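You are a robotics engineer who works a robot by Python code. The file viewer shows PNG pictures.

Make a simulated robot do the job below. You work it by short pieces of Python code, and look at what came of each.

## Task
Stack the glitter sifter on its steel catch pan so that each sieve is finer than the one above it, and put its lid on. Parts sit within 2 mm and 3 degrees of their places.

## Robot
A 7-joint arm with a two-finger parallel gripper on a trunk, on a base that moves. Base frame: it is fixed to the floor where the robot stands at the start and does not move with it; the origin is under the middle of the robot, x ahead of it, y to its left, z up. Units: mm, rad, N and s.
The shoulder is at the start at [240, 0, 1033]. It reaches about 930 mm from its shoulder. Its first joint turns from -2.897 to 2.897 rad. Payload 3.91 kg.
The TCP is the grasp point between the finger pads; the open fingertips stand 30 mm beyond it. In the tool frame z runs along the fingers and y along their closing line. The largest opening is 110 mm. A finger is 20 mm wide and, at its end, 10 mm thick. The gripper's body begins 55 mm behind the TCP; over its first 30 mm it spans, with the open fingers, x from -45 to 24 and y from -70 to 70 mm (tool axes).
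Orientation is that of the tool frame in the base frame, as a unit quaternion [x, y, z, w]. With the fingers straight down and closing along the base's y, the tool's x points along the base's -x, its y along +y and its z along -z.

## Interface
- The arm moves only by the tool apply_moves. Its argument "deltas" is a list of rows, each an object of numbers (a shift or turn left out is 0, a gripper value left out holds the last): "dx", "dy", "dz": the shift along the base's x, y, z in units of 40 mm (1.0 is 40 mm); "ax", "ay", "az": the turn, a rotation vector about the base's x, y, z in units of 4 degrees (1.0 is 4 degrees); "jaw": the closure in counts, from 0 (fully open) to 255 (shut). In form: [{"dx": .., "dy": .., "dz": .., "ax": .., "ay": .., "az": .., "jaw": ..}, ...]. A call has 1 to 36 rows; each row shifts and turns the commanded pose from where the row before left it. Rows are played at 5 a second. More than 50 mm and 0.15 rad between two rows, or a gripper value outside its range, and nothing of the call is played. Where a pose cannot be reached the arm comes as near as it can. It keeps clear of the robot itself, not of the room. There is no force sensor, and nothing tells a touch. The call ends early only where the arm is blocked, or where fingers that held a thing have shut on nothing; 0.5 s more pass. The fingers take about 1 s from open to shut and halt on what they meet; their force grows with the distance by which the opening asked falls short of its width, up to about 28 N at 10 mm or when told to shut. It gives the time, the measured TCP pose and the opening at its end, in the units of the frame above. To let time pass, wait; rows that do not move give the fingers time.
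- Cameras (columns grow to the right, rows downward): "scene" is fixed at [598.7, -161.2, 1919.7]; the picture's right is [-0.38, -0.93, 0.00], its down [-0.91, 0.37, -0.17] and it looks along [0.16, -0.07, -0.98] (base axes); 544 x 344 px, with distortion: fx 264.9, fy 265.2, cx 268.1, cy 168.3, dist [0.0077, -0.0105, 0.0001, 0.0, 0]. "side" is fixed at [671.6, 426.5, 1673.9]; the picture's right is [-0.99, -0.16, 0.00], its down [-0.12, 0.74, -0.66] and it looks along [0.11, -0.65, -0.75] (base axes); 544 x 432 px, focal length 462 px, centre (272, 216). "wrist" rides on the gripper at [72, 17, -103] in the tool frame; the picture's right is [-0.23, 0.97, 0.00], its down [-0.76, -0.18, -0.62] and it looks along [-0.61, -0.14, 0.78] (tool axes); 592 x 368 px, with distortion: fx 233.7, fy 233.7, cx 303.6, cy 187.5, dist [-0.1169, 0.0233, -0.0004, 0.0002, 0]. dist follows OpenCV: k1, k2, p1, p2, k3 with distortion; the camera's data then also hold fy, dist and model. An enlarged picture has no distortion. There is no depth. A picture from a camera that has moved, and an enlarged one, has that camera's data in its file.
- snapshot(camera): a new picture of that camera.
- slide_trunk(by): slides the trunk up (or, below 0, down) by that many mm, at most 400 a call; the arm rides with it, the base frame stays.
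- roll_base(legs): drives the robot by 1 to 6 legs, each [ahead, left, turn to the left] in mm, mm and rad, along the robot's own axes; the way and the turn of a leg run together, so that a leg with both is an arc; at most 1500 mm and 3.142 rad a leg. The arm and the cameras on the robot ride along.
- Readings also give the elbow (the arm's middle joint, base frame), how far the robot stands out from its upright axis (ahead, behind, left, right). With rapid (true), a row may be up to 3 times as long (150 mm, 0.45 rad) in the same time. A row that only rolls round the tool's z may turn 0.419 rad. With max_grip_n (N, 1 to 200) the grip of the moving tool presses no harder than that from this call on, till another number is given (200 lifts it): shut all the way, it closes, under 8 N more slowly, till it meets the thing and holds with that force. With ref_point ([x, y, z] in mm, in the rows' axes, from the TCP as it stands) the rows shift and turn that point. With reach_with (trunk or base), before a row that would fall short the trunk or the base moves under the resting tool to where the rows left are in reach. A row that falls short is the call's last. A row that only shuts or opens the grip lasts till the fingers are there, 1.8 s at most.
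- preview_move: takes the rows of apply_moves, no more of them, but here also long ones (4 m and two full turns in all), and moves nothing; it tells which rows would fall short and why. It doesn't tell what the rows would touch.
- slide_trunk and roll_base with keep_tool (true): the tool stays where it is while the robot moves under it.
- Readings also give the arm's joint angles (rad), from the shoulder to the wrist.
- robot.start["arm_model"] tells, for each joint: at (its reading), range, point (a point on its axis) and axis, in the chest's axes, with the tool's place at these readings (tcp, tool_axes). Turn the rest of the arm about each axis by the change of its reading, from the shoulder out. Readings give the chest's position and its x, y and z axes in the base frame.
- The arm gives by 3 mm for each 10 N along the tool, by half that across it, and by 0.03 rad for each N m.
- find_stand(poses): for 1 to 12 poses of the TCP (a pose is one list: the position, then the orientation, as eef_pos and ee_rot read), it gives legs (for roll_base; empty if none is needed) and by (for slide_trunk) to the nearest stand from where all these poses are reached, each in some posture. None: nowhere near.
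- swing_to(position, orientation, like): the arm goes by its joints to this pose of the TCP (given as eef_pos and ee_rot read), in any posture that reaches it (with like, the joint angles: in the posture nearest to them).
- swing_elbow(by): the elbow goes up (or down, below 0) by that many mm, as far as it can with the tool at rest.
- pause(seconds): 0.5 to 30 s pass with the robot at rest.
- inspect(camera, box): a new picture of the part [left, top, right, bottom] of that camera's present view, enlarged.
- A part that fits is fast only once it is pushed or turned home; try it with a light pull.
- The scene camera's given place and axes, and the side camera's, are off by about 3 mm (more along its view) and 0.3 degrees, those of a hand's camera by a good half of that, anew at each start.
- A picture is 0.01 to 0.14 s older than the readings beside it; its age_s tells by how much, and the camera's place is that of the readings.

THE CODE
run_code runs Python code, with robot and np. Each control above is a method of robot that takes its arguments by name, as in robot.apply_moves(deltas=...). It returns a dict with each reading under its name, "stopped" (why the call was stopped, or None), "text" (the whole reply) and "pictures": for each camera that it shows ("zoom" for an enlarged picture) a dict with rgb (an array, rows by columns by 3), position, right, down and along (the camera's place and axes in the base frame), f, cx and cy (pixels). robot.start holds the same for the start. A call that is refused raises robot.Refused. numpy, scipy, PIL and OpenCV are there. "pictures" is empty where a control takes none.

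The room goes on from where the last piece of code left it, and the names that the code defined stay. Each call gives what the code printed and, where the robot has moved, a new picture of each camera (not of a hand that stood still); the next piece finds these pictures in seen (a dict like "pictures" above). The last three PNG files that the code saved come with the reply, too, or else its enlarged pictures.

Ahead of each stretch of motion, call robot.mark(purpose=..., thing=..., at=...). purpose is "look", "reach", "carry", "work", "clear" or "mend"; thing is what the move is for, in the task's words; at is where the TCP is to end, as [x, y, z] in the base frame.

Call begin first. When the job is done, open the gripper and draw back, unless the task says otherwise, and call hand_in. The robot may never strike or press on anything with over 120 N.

Request:
begin()

```text
The code runs in /workdir/runs/start0.
time: 0.0
eef_pos: [488.1, -264.1, 1054.0]
ee_rot: [-0.001, 1.0, -0.001, 0.0]
gripper_width: 110.0
joint angles: [-0.325, 1.899, 1.107, 2.075, 1.049, 1.787, 1.255]
elbow: [567.6, 77.2, 1165.6]
trunk travel left (down, up): [-548.0, 135.0]
robot x, y, heading: [1.2, 4.2, 0.001]
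stands out: [641.0, 340.0, 340.0, 340.0]
chest position: [139.6, -0.3, 1034.0]
chest axes: [[1.0, 0.0, 0.0], [0.0, 1.0, 0.0], [0.0, 0.0, 1.0]]
at 0 s; pictures: scene, wrist, side
```

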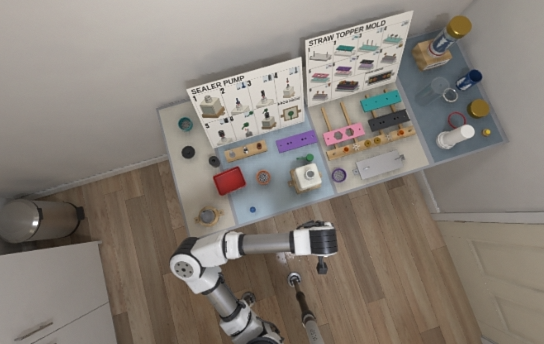

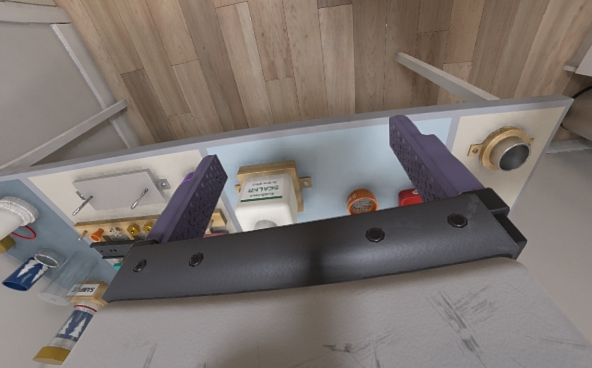

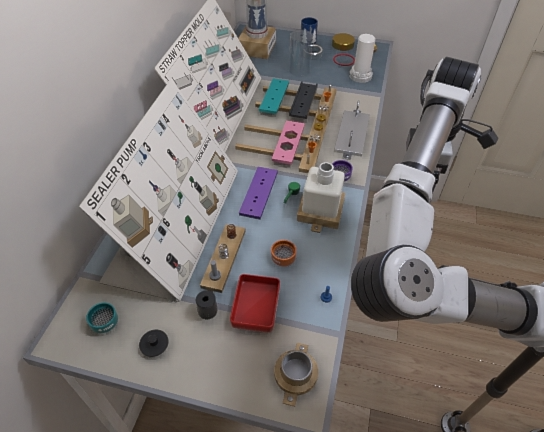

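```python
from PIL import Image
print(robot.start.keys())
for k,v in robot.start.items():
    if k!='pictures': print(k, v)
for c,p in robot.start['pictures'].items():
    print(c,{k:v for k,v in p.items() if k!='rgb'})
def save(p,name,scale=1):
    im=Image.fromarray(np.asarray(p['rgb']).astype(np.uint8))
    if scale!=1: im=im.resize((int(im.width*scale),int(im.height*scale)),Image.LANCZOS)
    im.save(name)
r=robot.inspect(camera='side',box=[20,230,380,432]); z=r['pictures']['zoom']; print(z['rgb'].shape,{k:v for k,v in z.items() if k!='rgb'}); save(z,'a.png')
r=robot.inspect(camera='scene',box=[150,80,370,240]); save(r['pictures']['zoom'],'b.png')
r=robot.inspect(camera='scene',box=[300,0,520,200]); save(r['pictures']['zoom'],'c.png')
```

```text
dict_keys(['stopped', 'text', 'time', 'eef_pos', 'ee_rot', 'gripper_width', 'joint angles', 'elbow', 'trunk travel left (down, up)', 'robot x, y, heading', 'stands out', 'chest position', 'chest axes', 'pictures', 'arm_model'])
stopped None
text time: 0.0
eef_pos: [488.1, -264.1, 1054.0]
ee_rot: [-0.001, 1.0, -0.001, 0.0]
gripper_width: 110.0
joint angles: [-0.325, 1.899, 1.107, 2.075, 1.049, 1.787, 1.255]
elbow: [567.6, 77.2, 1165.6]
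trunk travel left (down, up): [-548.0, 135.0]
robot x, y, heading: [1.2, 4.2, 0.001]
stands out: [641.0, 340.0, 340.0, 340.0]
chest position: [139.6, -0.3, 1034.0]
chest axes: [[1.0, 0.0, 0.0], [0.0, 1.0, 0.0], [0.0, 0.0, 1.0]]
time 0.0
eef_pos [488.1, -264.1, 1054.0]
ee_rot [-0.001, 1.0, -0.001, 0.0]
gripper_width 110.0
joint angles [-0.325, 1.899, 1.107, 2.075, 1.049, 1.787, 1.255]
elbow [567.6, 77.2, 1165.6]
trunk travel left (down, up) [-548.0, 135.0]
robot x, y, heading [1.2, 4.2, 0.001]
stands out [641.0, 340.0, 340.0, 340.0]
chest position [139.6, -0.3, 1034.0]
chest axes [[1.0, 0.0, 0.0], [0.0, 1.0, 0.0], [0.0, 0.0, 1.0]]
arm_model {'at': [-0.32446, 1.89909, 1.10584, 2.07467, 1.04824, 1.78792, 1.25507], 'range': [[-2.86234, 2.86234], [-1.15192, 2.16421], [-2.56563, 2.56563], [0.03491, 2.56563], [-2.86234, 2.86234], [-2.00713, 2.00713], [-3.00197, 3.00197]], 'point': [[100.0, 0.0, 100.0], [100.0, 0.0, 0.0], [196.9, 32.6, 34.8], [428.2, 77.1, 131.0], [423.5, -35.7, 173.1], [349.1, -262.8, 226.0], [349.1, -262.9, 156.0]], 'axis': [[0.0, 0.0, -1.0], [0.3188, -0.9478, 0.0], [0.8972, 0.3018, 0.3224], [0.416, -0.3331, -0.8461], [-0.3037, -0.928, 0.216], [0.9504, -0.311, -0.0001], [-0.0002, -0.0005, -1.0]], 'slides': [False, False, False, False, False, False, False], 'tcp': [349.1, -262.9, 21.0], 'tool_axes': [[-1.0, 0.0005, 0.0002], [0.0005, 1.0, -0.0005], [-0.0002, -0.0005, -1.0]]}
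scene {'position': array([ 598.7, -161.2, 1919.7]), 'right': array([-0.3787, -0.9255,  0.    ]), 'down': array([-0.9115,  0.3729, -0.1735]), 'along': array([ 0.1606, -0.0657, -0.9848]), 'f': 264.9, 'cx': 268.1, 'cy': 168.3, 'fy': 265.2, 'dist': array([ 0.0077, -0.0105,  0.0001,  0.    ,  0.    ]), 'model': 'radial', 'age_s': 0.027}
wrist {'position': array([ 415.7, -246.7, 1156.5]), 'right': array([ 2.281e-01,  9.736e-01, -6.000e-04]), 'down': array([ 0.762 , -0.1782,  0.6226]), 'along': array([ 0.6061, -0.1425, -0.7825]), 'f': 233.7, 'cx': 303.6, 'cy': 187.5, 'fy': 233.7, 'dist': array([-0.1169,  0.0233, -0.0004,  0.0002,  0.    ]), 'model': 'radial', 'age_s': 0.04}
side {'position': array([ 671.6,  426.5, 1673.9]), 'right': array([-0.987 , -0.1607,  0.    ]), 'down': array([-0.1209,  0.7424, -0.659 ]), 'along': array([ 0.1059, -0.6504, -0.7521]), 'f': 461.6, 'cx': 272.0, 'cy': 216.0, 'age_s': 0.02}
(432, 544, 3) {'position': array([ 671.6,  426.5, 1673.9]), 'right': array([-0.987 , -0.1607,  0.    ]), 'down': array([-0.1209,  0.7424, -0.659 ]), 'along': array([ 0.1059, -0.6504, -0.7521]), 'f': 697.6, 'cx': 380.8, 'cy': 105.6, 'age_s': 0.02}
at 0 s; pictures: a.png, b.png, c.png
```

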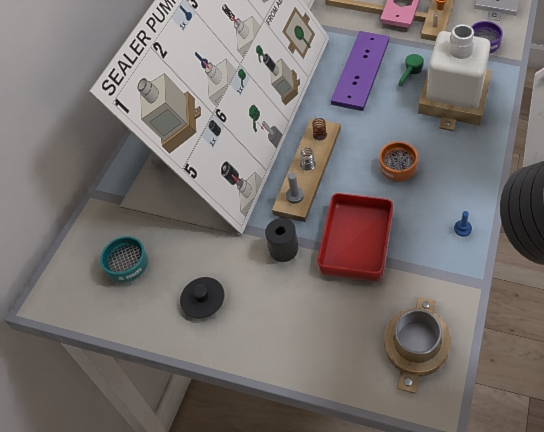

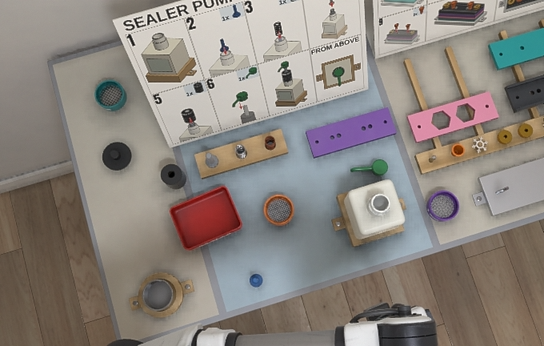

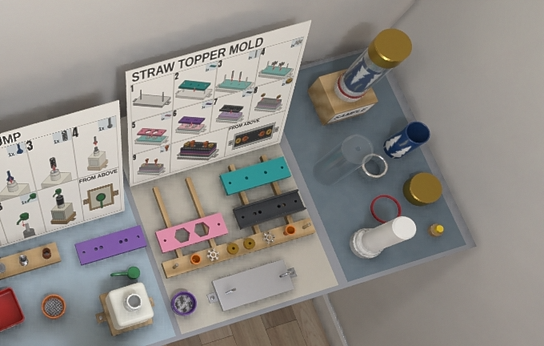

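```python
def zoom(cam,cx,cy,w,h=None):
    h=h or w
    return robot.inspect(camera=cam,box=[cx-w/2,cy-h/2,cx+w/2,cy+h/2])['pictures']['zoom']
def sheet(ps,name,cols=3):
    ims=[Image.fromarray(np.asarray(p['rgb']).astype(np.uint8)) if isinstance(p,dict) else p for p in ps]
    w=max(i.width for i in ims);h=max(i.height for i in ims)
    rows=(len(ims)+cols-1)//cols
    S=Image.new('RGB',(w*cols,h*rows))
    for i,im in enumerate(ims): S.paste(im,((i%cols)*w,(i//cols)*h))
    S.save(name)
sidepx={'teal':(102,318),'lid':(153,343),'pan':(296,370),'orange':(283,252),'purple':(342,171)}
scpx={'teal':(185,124),'lid':(188,152),'pan':(208,216),'orange':(264,177),'purple':(339,175)}
ZS={k:zoom('side',*v,76,60) for k,v in sidepx.items()}
ZC={k:zoom('scene',*v,60,38) for k,v in scpx.items()}
sheet(ZS.values(),'a.png');sheet(ZC.values(),'b.png')
print({k:v for k,v in ZS['teal'].items() if k!='rgb'},{k:v for k,v in ZC['teal'].items() if k!='rgb'})
```

```text
{'position': array([ 671.6,  426.5, 1673.9]), 'right': array([-0.987 , -0.1607,  0.    ]), 'down': array([-0.1209,  0.7424, -0.659 ]), 'along': array([ 0.1059, -0.6504, -0.7521]), 'f': 3304.4, 'cx': 1488.8, 'cy': -514.1, 'age_s': 0.02} {'position': array([ 598.7, -161.2, 1919.7]), 'right': array([-0.3787, -0.9255,  0.    ]), 'down': array([-0.9115,  0.3729, -0.1735]), 'along': array([ 0.1606, -0.0657, -0.9848]), 'f': 2404.7, 'cx': 1025.7, 'cy': 574.3, 'age_s': 0.027}
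at 0 s; pictures: a.png, b.png
```

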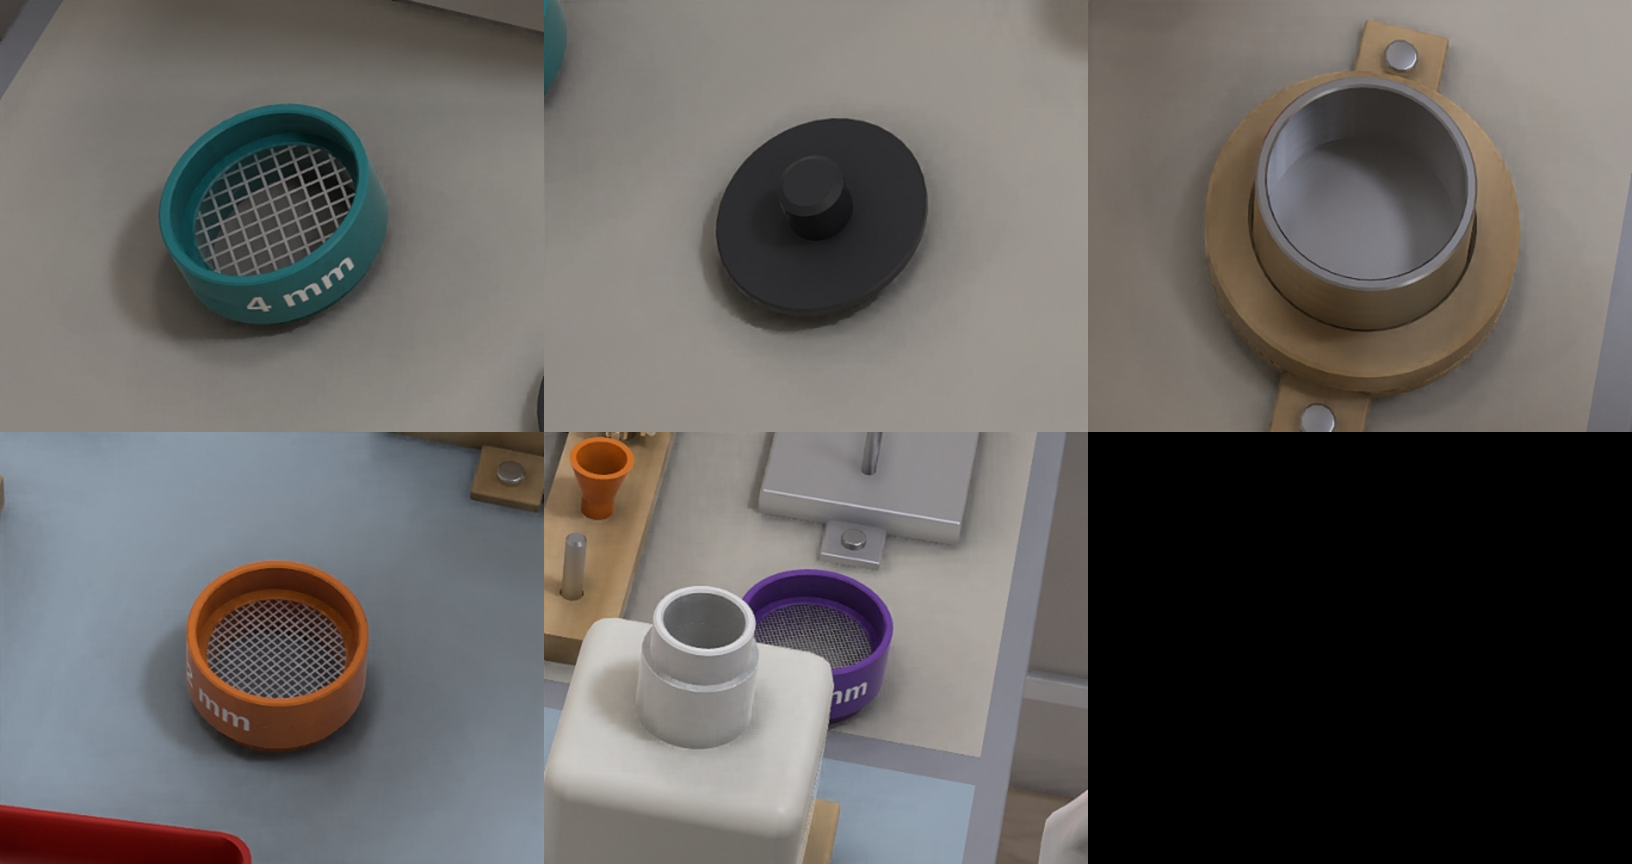

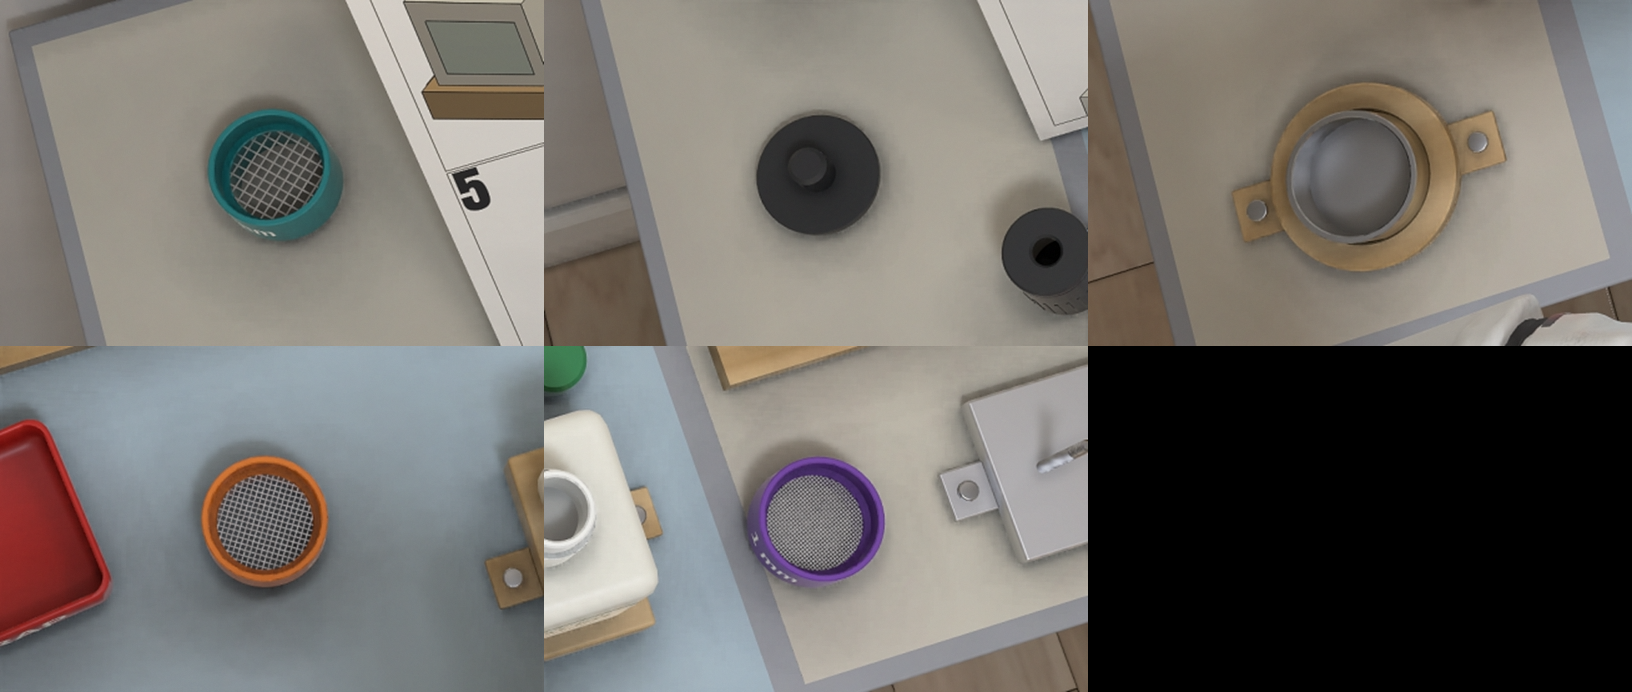

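```python
import cv2
def ray(p,u,v):
    f=p['f'];fy=p.get('fy',f)
    if p.get('dist') is not None:
        K=np.array([[f,0,p['cx']],[0,fy,p['cy']],[0,0,1]])
        x,y=cv2.undistortPoints(np.array([[[u,v]]],float),K,np.array(p['dist'],float)).ravel()
    else: x=(u-p['cx'])/f;y=(v-p['cy'])/fy
    d=np.array(p['right'])*x+np.array(p['down'])*y+np.array(p['along'])
    return np.array(p['position'],float),d/np.linalg.norm(d)
def proj(p,P):
    P=np.atleast_2d(P)-np.array(p['position'])
    z=P@np.array(p['along']);x=P@np.array(p['right'])/z;y=P@np.array(p['down'])/z
    if p.get('dist') is not None:
        k1,k2,p1,p2,k3=p['dist'];r2=x*x+y*y;g=1+k1*r2+k2*r2**2+k3*r2**3
        x,y=x*g+2*p1*x*y+p2*(r2+2*x*x),y*g+p1*(r2+2*y*y)+2*p2*x*y
    return np.c_[p['f']*x+p['cx'],p.get('fy',p['f'])*y+p['cy']]
def tri(rays):
    A=np.zeros((3,3));b=np.zeros(3)
    for o,d in rays:
        M=np.eye(3)-np.outer(d,d);A+=M;b+=M@o
    X=np.linalg.solve(A,b)
    return X,[np.linalg.norm(np.cross(X-o,d)) for o,d in rays]
def onz(p,u,v,z):
    o,d=ray(p,u,v);return o+d*(z-o[2])/d[2]
for k,a,b in [('teal',(265,195),(269,168)),('lid',(268,183),(263,165)),('lid',(278,215),(274,174)),('pan',(278,183),(262,176)),('pan',(313,56),(390,141)),('pan',(229,419),(168,209)),('orange',(278,201),(264,173)),('purple',(271,193),(277,173))]:
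    print(k,tri([ray(ZS[k],*a),ray(ZC[k],*b)]))
sheet([robot.inspect(camera='side',box=b)['pictures']['zoom'] for b in ([220,0,400,143],[220,70,400,213],[180,160,370,310],[20,190,220,350])],'a.png',2)
sheet([robot.inspect(camera='scene',box=b)['pictures']['zoom'] for b in ([400,10,520,90],[400,80,520,160],[310,80,440,185],[150,50,320,160])],'b.png',2)
```

```text
teal (array([1089.04702777,   22.69951318,  838.06476063]), [np.float64(0.6371850097580917), np.float64(0.6371850097581486)])
lid (array([970.75557868,  53.81051879, 835.73331182]), [np.float64(1.1344838501072108), np.float64(1.1344838501076626)])
lid (array([971.36866635,  54.21662977, 816.8768369 ]), [np.float64(0.9590807856480666), np.float64(0.959080785648029)])
pan (array([684.82068667,  66.783273  , 845.19700553]), [np.float64(1.495693931735834), np.float64(1.4956939317358329)])
pan (array([680.25493404,  14.57087834, 811.96961696]), [np.float64(1.4559599961771312), np.float64(1.4559599961770513)])
pan (array([689.71587621, 117.70285042, 814.10109033]), [np.float64(1.4190050970838637), np.float64(1.4190050970840056)])
orange (array([ 747.85055347, -200.59104184,  837.54706932]), [np.float64(1.3171243769734815), np.float64(1.3171243769731)])
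purple (array([ 635.63909863, -495.61019319,  836.63901492]), [np.float64(1.8607189256946521), np.float64(1.8607189256947028)])
at 0 s; pictures: a.png, b.png
```

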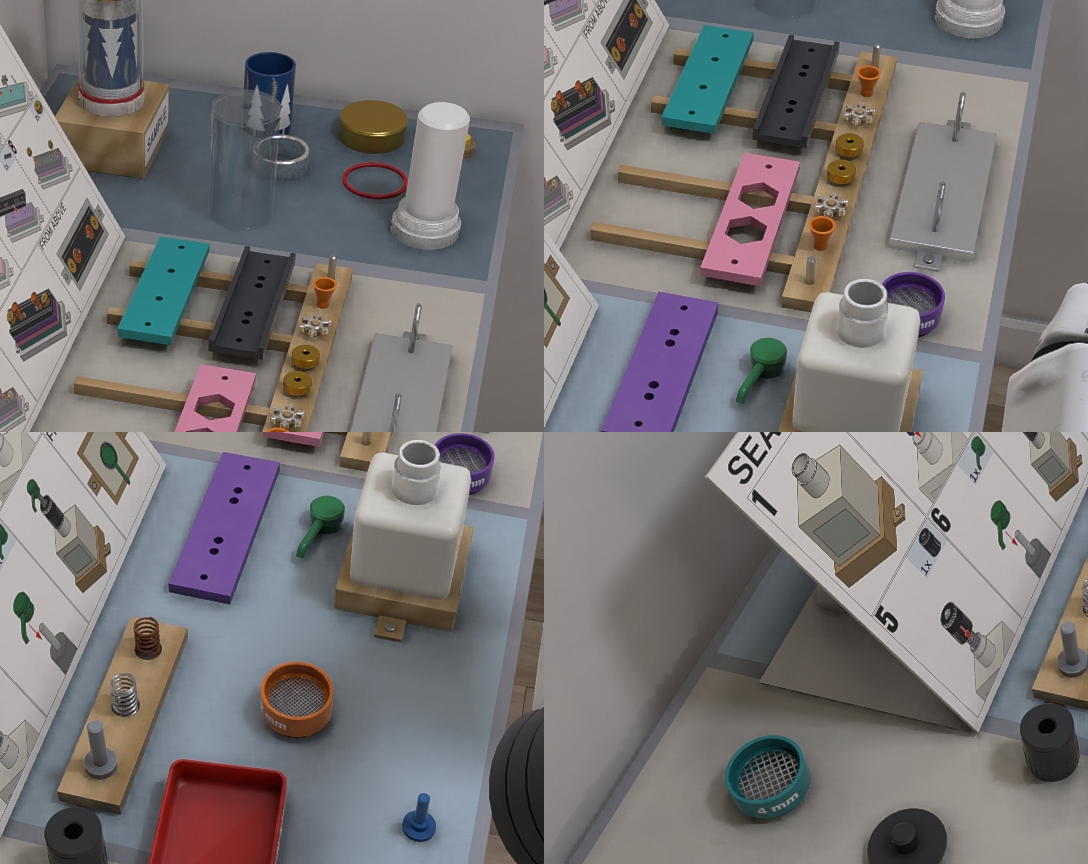

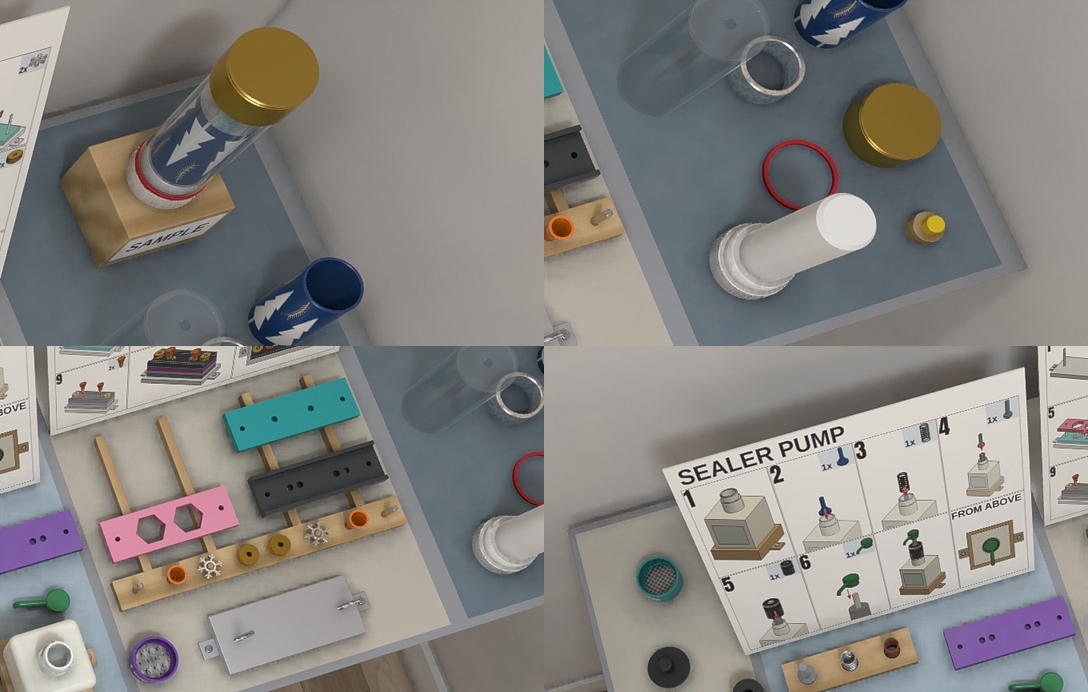

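```python
S0=robot.start['pictures']
ZW={'pan':zoom('wrist',508,152,100,62),'orange':zoom('wrist',361,201,70,44)}
sheet(ZW.values(),'a.png',2)
A=robot.inspect(camera='side',box=[280,90,400,240])['pictures']['zoom'];B=robot.inspect(camera='scene',box=[280,130,410,210])['pictures']['zoom']
C=robot.inspect(camera='side',box=[20,170,270,370])['pictures']['zoom'];D=robot.inspect(camera='scene',box=[150,70,290,180])['pictures']['zoom']
sheet([A,B,C,D],'b.png',2)
print([p['rgb'].shape for p in (A,B,C,D)])
```

```text
[(432, 544, 3), (346, 544, 3), (432, 544, 3), (346, 544, 3)]
at 0 s; pictures: a.png, b.png
```

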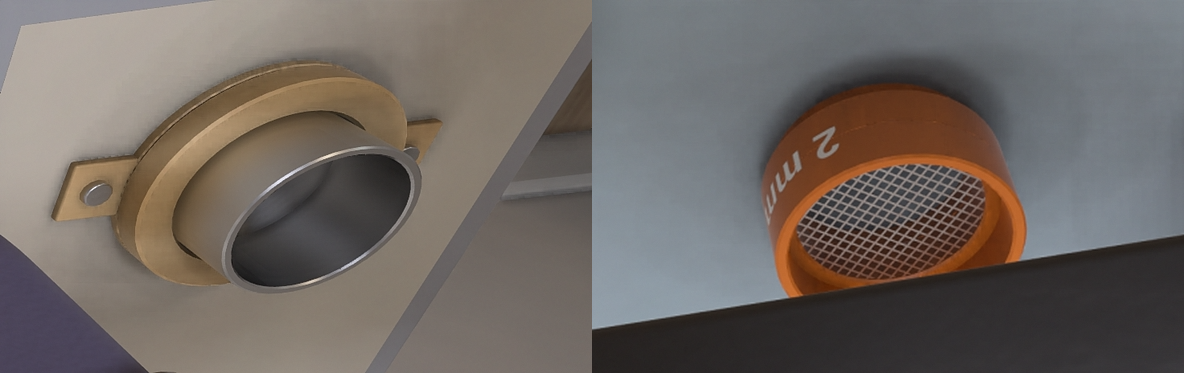

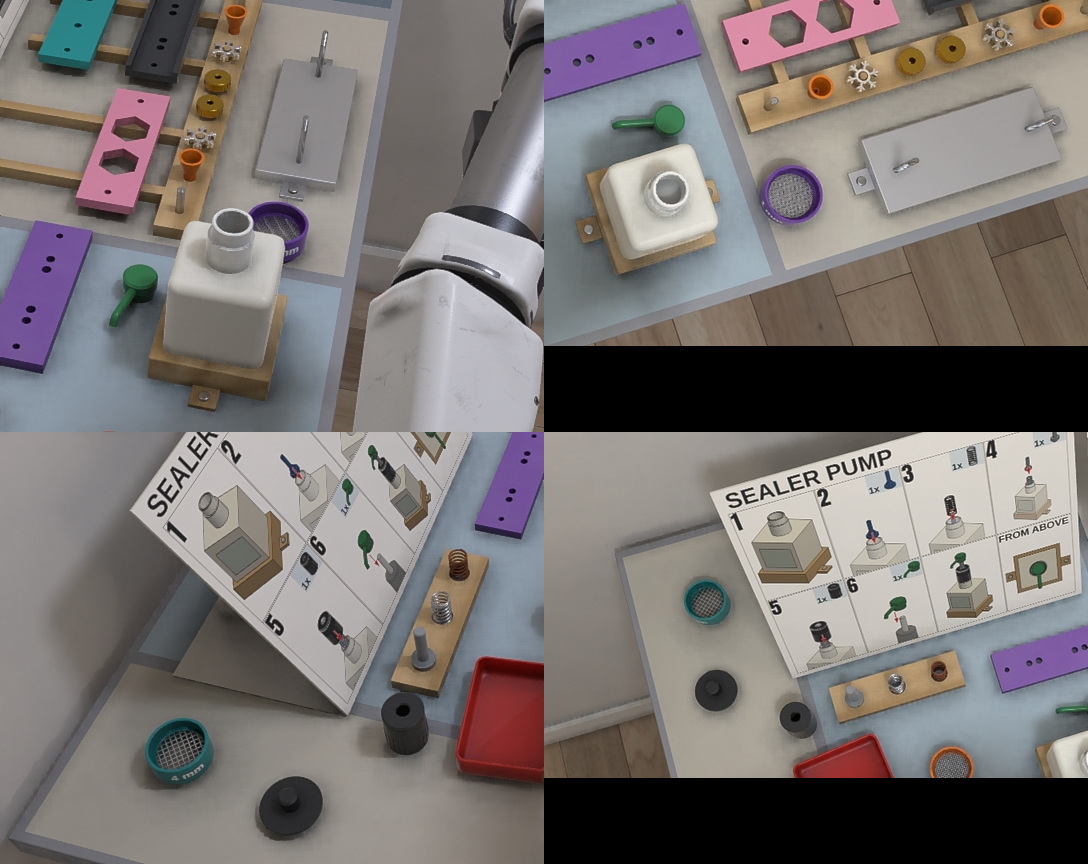

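```python
np.set_printoptions(precision=2,suppress=True,linewidth=150)
for n,a,b in [('bottle mouth',(231,223),(124,188)),('pin1',(305,118),(370,162)),('peg',(181,190),(229,101)),('table corner mat',(343,276),(241,268))]:
    print(n,tri([ray(A,*a),ray(B,*b)]))
for n,a,b in [('sign top',(130,80),(166,59)),('sign bot',(347,283),(251,246)),('table far corner',(9,408),(71,119)),('black',(403,278),(251,285))]:
    print(n,tri([ray(C,*a),ray(D,*b)]))
for uv in [(60,170),(143,145),(174,227),(87,256)]: print('bottle',onz(B,*uv,905))
from scipy.ndimage import map_coordinates,gaussian_filter
from scipy.optimize import least_squares
def circ(c,r,n=120,R=None,a=None):
    if a is None:a=np.linspace(0,2*np.pi,n,endpoint=False)
    P=np.c_[r*np.cos(a),r*np.sin(a),0*a]
    if R is not None:P=P@R.T
    return P+np.array(c)
def overlay(p,cs,scale=2,n=90):
    im=np.asarray(p['rgb']).astype(np.uint8)
    im=cv2.resize(im,None,fx=scale,fy=scale,interpolation=cv2.INTER_CUBIC)
    cols=[(255,0,0),(0,255,0),(255,255,0),(0,255,255),(255,0,255),(255,255,255)]
    for i,c in enumerate(cs):
        P=circ(c[:3],c[3],n) if np.ndim(c)==1 else c
        uv=proj(p,P) if P.shape[1]==3 else P
        for u,v in (uv+0.5)*scale-0.5:
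            if abs(u)<1e4 and abs(v)<1e4: cv2.circle(im,(int(round(u)),int(round(v))),1,cols[i%6],-1)
    return Image.fromarray(im)
est={'teal':[1089,22.7,838,28.2],'pan':[684.8,66.8,845,28.2],'orange':[747.9,-200.6,837.5,28.2],'purple':[635.6,-495.6,836.6,28.2],'lid':[971.4,54.2,817,28.2]}
sheet([overlay(ZS[k],[est[k]],1) for k in est]+[overlay(ZW['pan'],[est['pan']],1)],'a.png')
sheet([overlay(ZC[k],[est[k]],1) for k in est]+[overlay(ZW['orange'],[est['orange']],1)],'b.png')
```

```text
bottle mouth (array([ 677.47, -359.  ,  956.54]), [np.float64(1.9950295394130437), np.float64(1.9950295394134316)])
pin1 (array([ 619.56, -602.85,  877.21]), [np.float64(0.6273345407022364), np.float64(0.6273345407022196)])
peg (array([ 727.16, -511.86,  850.98]), [np.float64(1.4522642814487743), np.float64(1.4522642814489373)])
table corner mat (array([ 571.21, -464.52,  810.18]), [np.float64(2.284577517487803), np.float64(2.2845775174875307)])
sign top (array([1098.96,  -62.92, 1069.14]), [np.float64(1.4018226004272798), np.float64(1.4018226004269525)])
sign bot (array([949.62, -50.03, 809.62]), [np.float64(0.047578609730749816), np.float64(0.047578609730769286)])
table far corner (array([1220.15,  122.27,  803.51]), [np.float64(1.7051023519555801), np.float64(1.7051023519558521)])
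black (array([884.37, -36.91, 858.42]), [np.float64(0.8548110462671235), np.float64(0.8548110462672904)])
bottle [ 721.73 -321.68  905.  ]
bottle [ 714.17 -402.55  905.  ]
bottle [ 633.17 -397.7   905.  ]
bottle [ 638.97 -313.04  905.  ]
at 0 s; pictures: a.png, b.png
```

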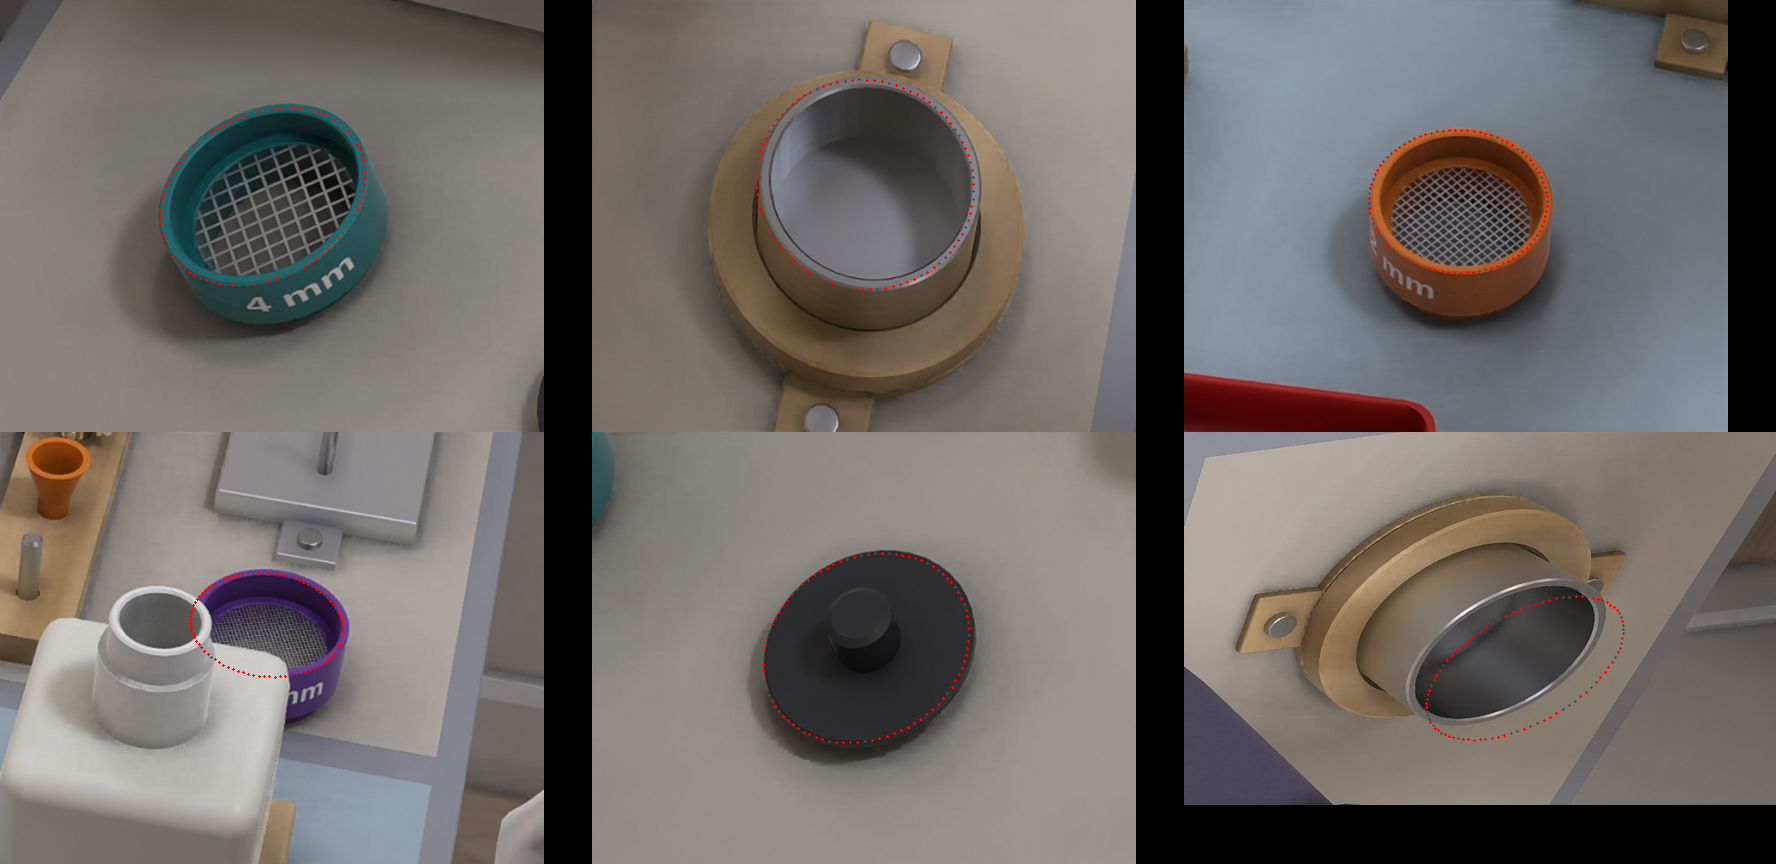

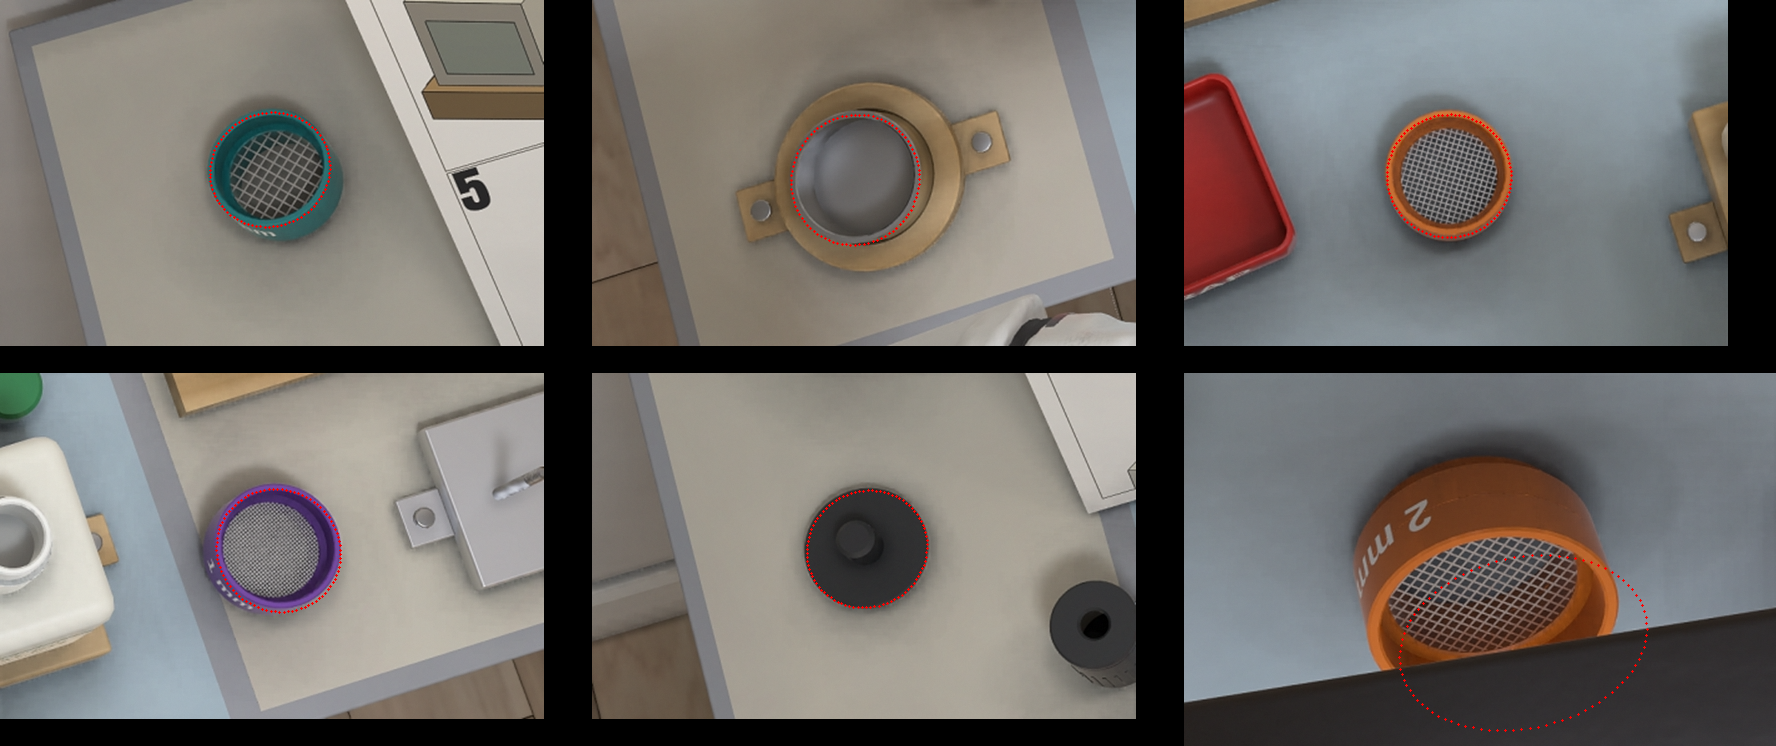

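```python
E=robot.inspect(camera='scene',box=[150,190,390,344])['pictures']['zoom'];F=robot.inspect(camera='side',box=[330,240,544,432])['pictures']['zoom']
G=robot.inspect(camera='scene',box=[270,210,380,290])['pictures']['zoom'];H=robot.inspect(camera='side',box=[380,45,530,175])['pictures']['zoom']
sheet([E,F,G,H],'a.png',2)
print(tri([ray(S0['scene'],293,280),ray(S0['side'],452,422)]))
from scipy.spatial.transform import Rotation as Rot
R0=Rot.from_quat([0,1,0,0])
def Q(yaw): return (Rot.from_euler('z',yaw,degrees=True)*R0)
def pose(p,yaw): return list(map(float,p))+list(map(float,Q(yaw).as_quat()))
for ps in ([pose([636,-496,849],0)],[pose([636,-496,849],90)],[pose([685,67,880],0)],[pose([685,67,880],90)],[pose([1089,23,849],0)],[pose([971,54,849],0)],[pose([636,-496,849],0),pose([685,67,880],0),pose([1089,23,849],0),pose([748,-200,849],0)]):
    r=robot.find_stand(poses=ps);print(r['text'])
```

```text
(array([ 156.12, -155.15,   77.74]), [np.float64(7.3265907174030795), np.float64(7.3265907174032225)])
legs: [[0.0, -75.0, 0.0]]
by: 0.0
legs: [[0.0, -75.0, 0.0]]
by: 0.0
legs: []
by: 0.0
legs: []
by: 0.0
legs: [[300.0, 0.0, 0.0]]
by: 0.0
legs: [[150.0, 0.0, 0.0]]
by: 0.0
legs: [[300.0, 0.0, 0.0]]
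by: -200.0
at 0 s; pictures: scene, wrist, side, a.png
```

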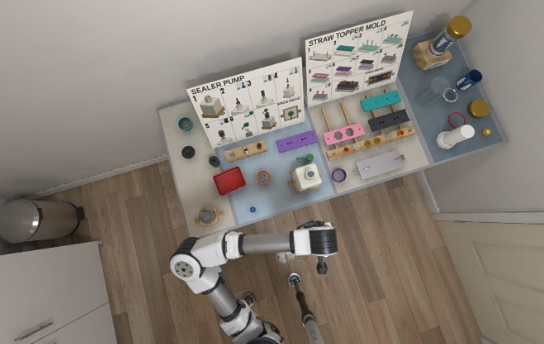

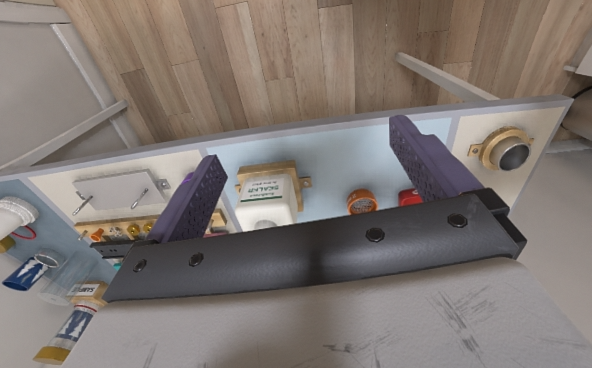

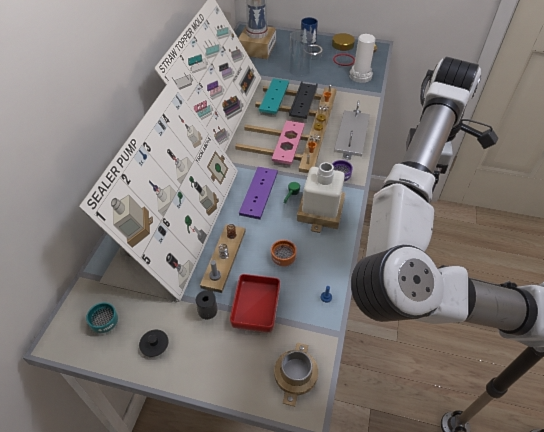

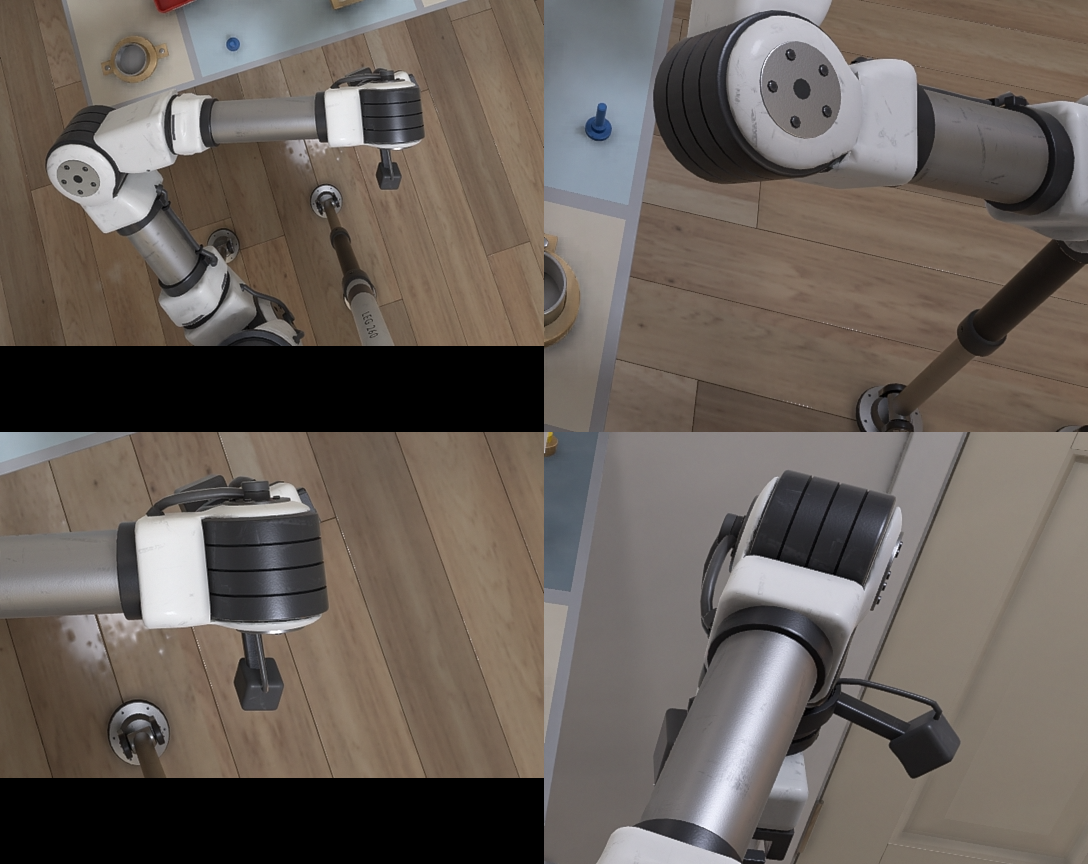

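```python
print(tri([ray(G,259,250),ray(H,380,310)]))
print(proj(G,[415.7,-246.7,1156.5]),proj(H,[415.7,-246.7,1156.5]))
print(proj(G,[[488,-263,1260],[488,-263,1190],[488,-263,1054]]),proj(H,[[488,-263,1260],[488,-263,1190],[488,-263,1054]]))
print('table leg feet',onz(S0['wrist'],400,58,0),onz(S0['wrist'],124,104,0))
for uv in [(330,425),(392,40)]: print(onz(S0['side'],*uv,807))
H2=robot.inspect(camera='side',box=[380,100,510,210])['pictures']['zoom']
sheet([overlay(H2,[np.array([[415.7,-246.7,1156.5],[488,-263,1054],[488,-263,1109],[488,-263,1190]])])],'a.png',1)
```

```text
(array([ 411.42, -242.1 , 1169.63]), [np.float64(2.6971052172735286), np.float64(2.6971052172734367)])
[[259.72 241.  ]] [[355.79 322.94]]
[[270.33 138.34]
 [246.5  126.98]
 [211.37 110.24]] [[269.03 118.67]
 [228.86 237.76]
 [164.31 429.1 ]]
table leg feet [676.61 143.15   0.  ] [  549.33 -1250.58     0.  ]
[611.48 150.49 807.  ]
[  490.57 -1261.55   807.  ]
at 0 s; pictures: a.png
```

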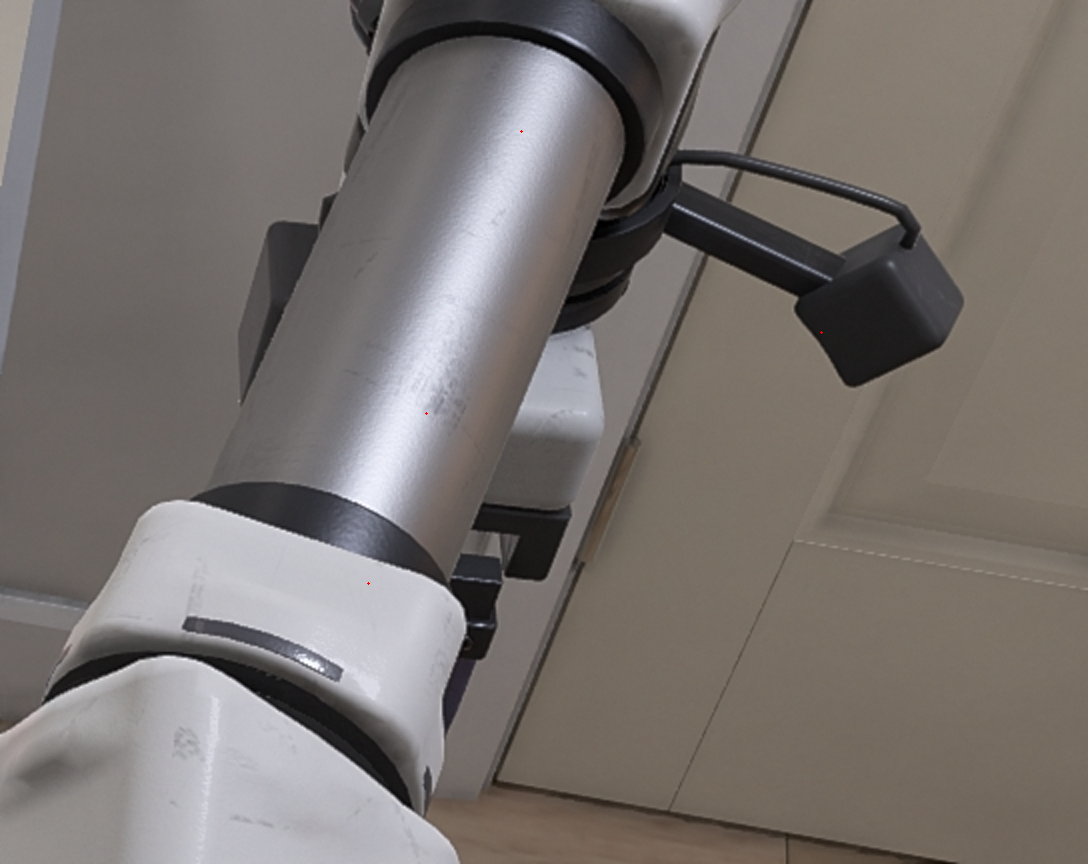

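```python
W0=[(ZW['pan'],robot.start),(ZW['orange'],robot.start)]
robot.mark(purpose='reach',thing='1 mm sieve (purple)',at=[636,-496,849])
last=robot.roll_base(legs=[[190,-90,0]])
print(last['text'])
```

```text
time: 1.9
eef_pos: [679.8, -351.8, 1053.6]
ee_rot: [-0.001, 1.0, -0.001, 0.0]
gripper_width: 110.0
joint angles: [-0.325, 1.899, 1.107, 2.075, 1.049, 1.787, 1.255]
elbow: [759.1, -12.8, 1161.1]
trunk travel left (down, up): [-548.0, 135.0]
robot x, y, heading: [188.9, -90.9, 0.005]
stands out: [641.0, 340.0, 340.0, 340.0]
chest position: [332.2, -88.7, 1032.5]
chest axes: [[1.0, -0.0001, -0.0003], [0.0001, 1.0, 0.0001], [0.0003, -0.0001, 1.0]]
at 2 s; pictures: scene, wrist, side
```

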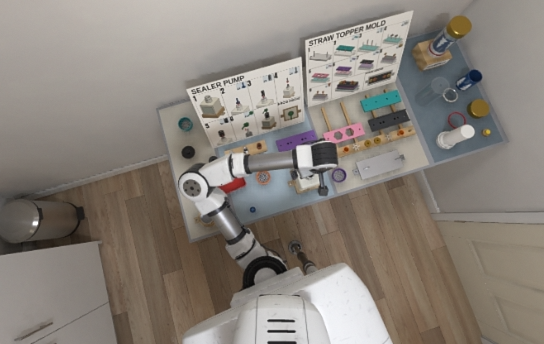

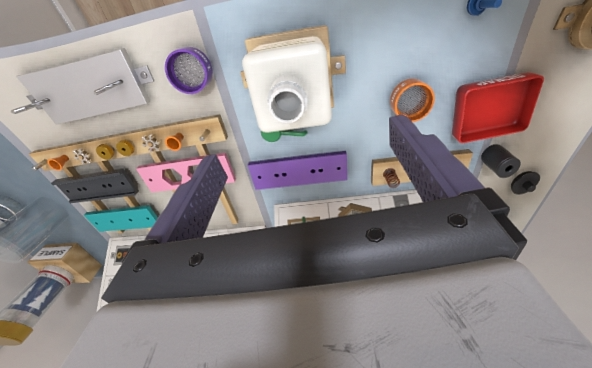

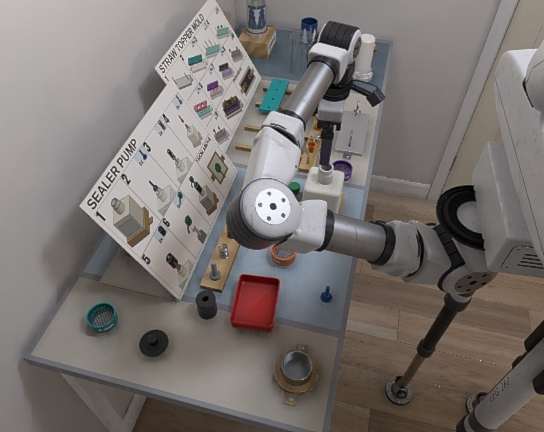

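```python
def zat(cam,P,wmm,pic=None):
    pic=pic or robot.snapshot(camera=cam)['pictures'][cam]
    pts=np.array(P)+wmm/2*np.vstack([np.eye(3),-np.eye(3)])
    uv=proj(pic,pts);lo=uv.min(0);hi=uv.max(0)
    H_,W_=pic['rgb'].shape[:2]
    lo=np.maximum(lo,0);hi=np.minimum(hi,[W_,H_])
    return robot.inspect(camera=cam,box=[float(lo[0]),float(lo[1]),float(hi[0]),float(hi[1])])['pictures']['zoom']
st1=last
Z1={'purple':zoom('wrist',188,71,100,62),'orange':zoom('wrist',412,100,100,62),'lid':zoom('wrist',525,182,70,44),'hand':zat('side',[680,-352,1090],220)}
sheet(Z1.values(),'a.png',2)
print({k:v for k,v in Z1['purple'].items() if k!='rgb'})
```

```text
{'position': array([ 605.8, -335.2, 1157.6]), 'right': array([ 0.23,  0.97, -0.  ]), 'down': array([ 0.76, -0.18,  0.62]), 'along': array([ 0.61, -0.14, -0.78]), 'f': 1142.7, 'cx': 911.0, 'cy': 802.0, 'age_s': 0.032}
at 2 s; pictures: a.png
```

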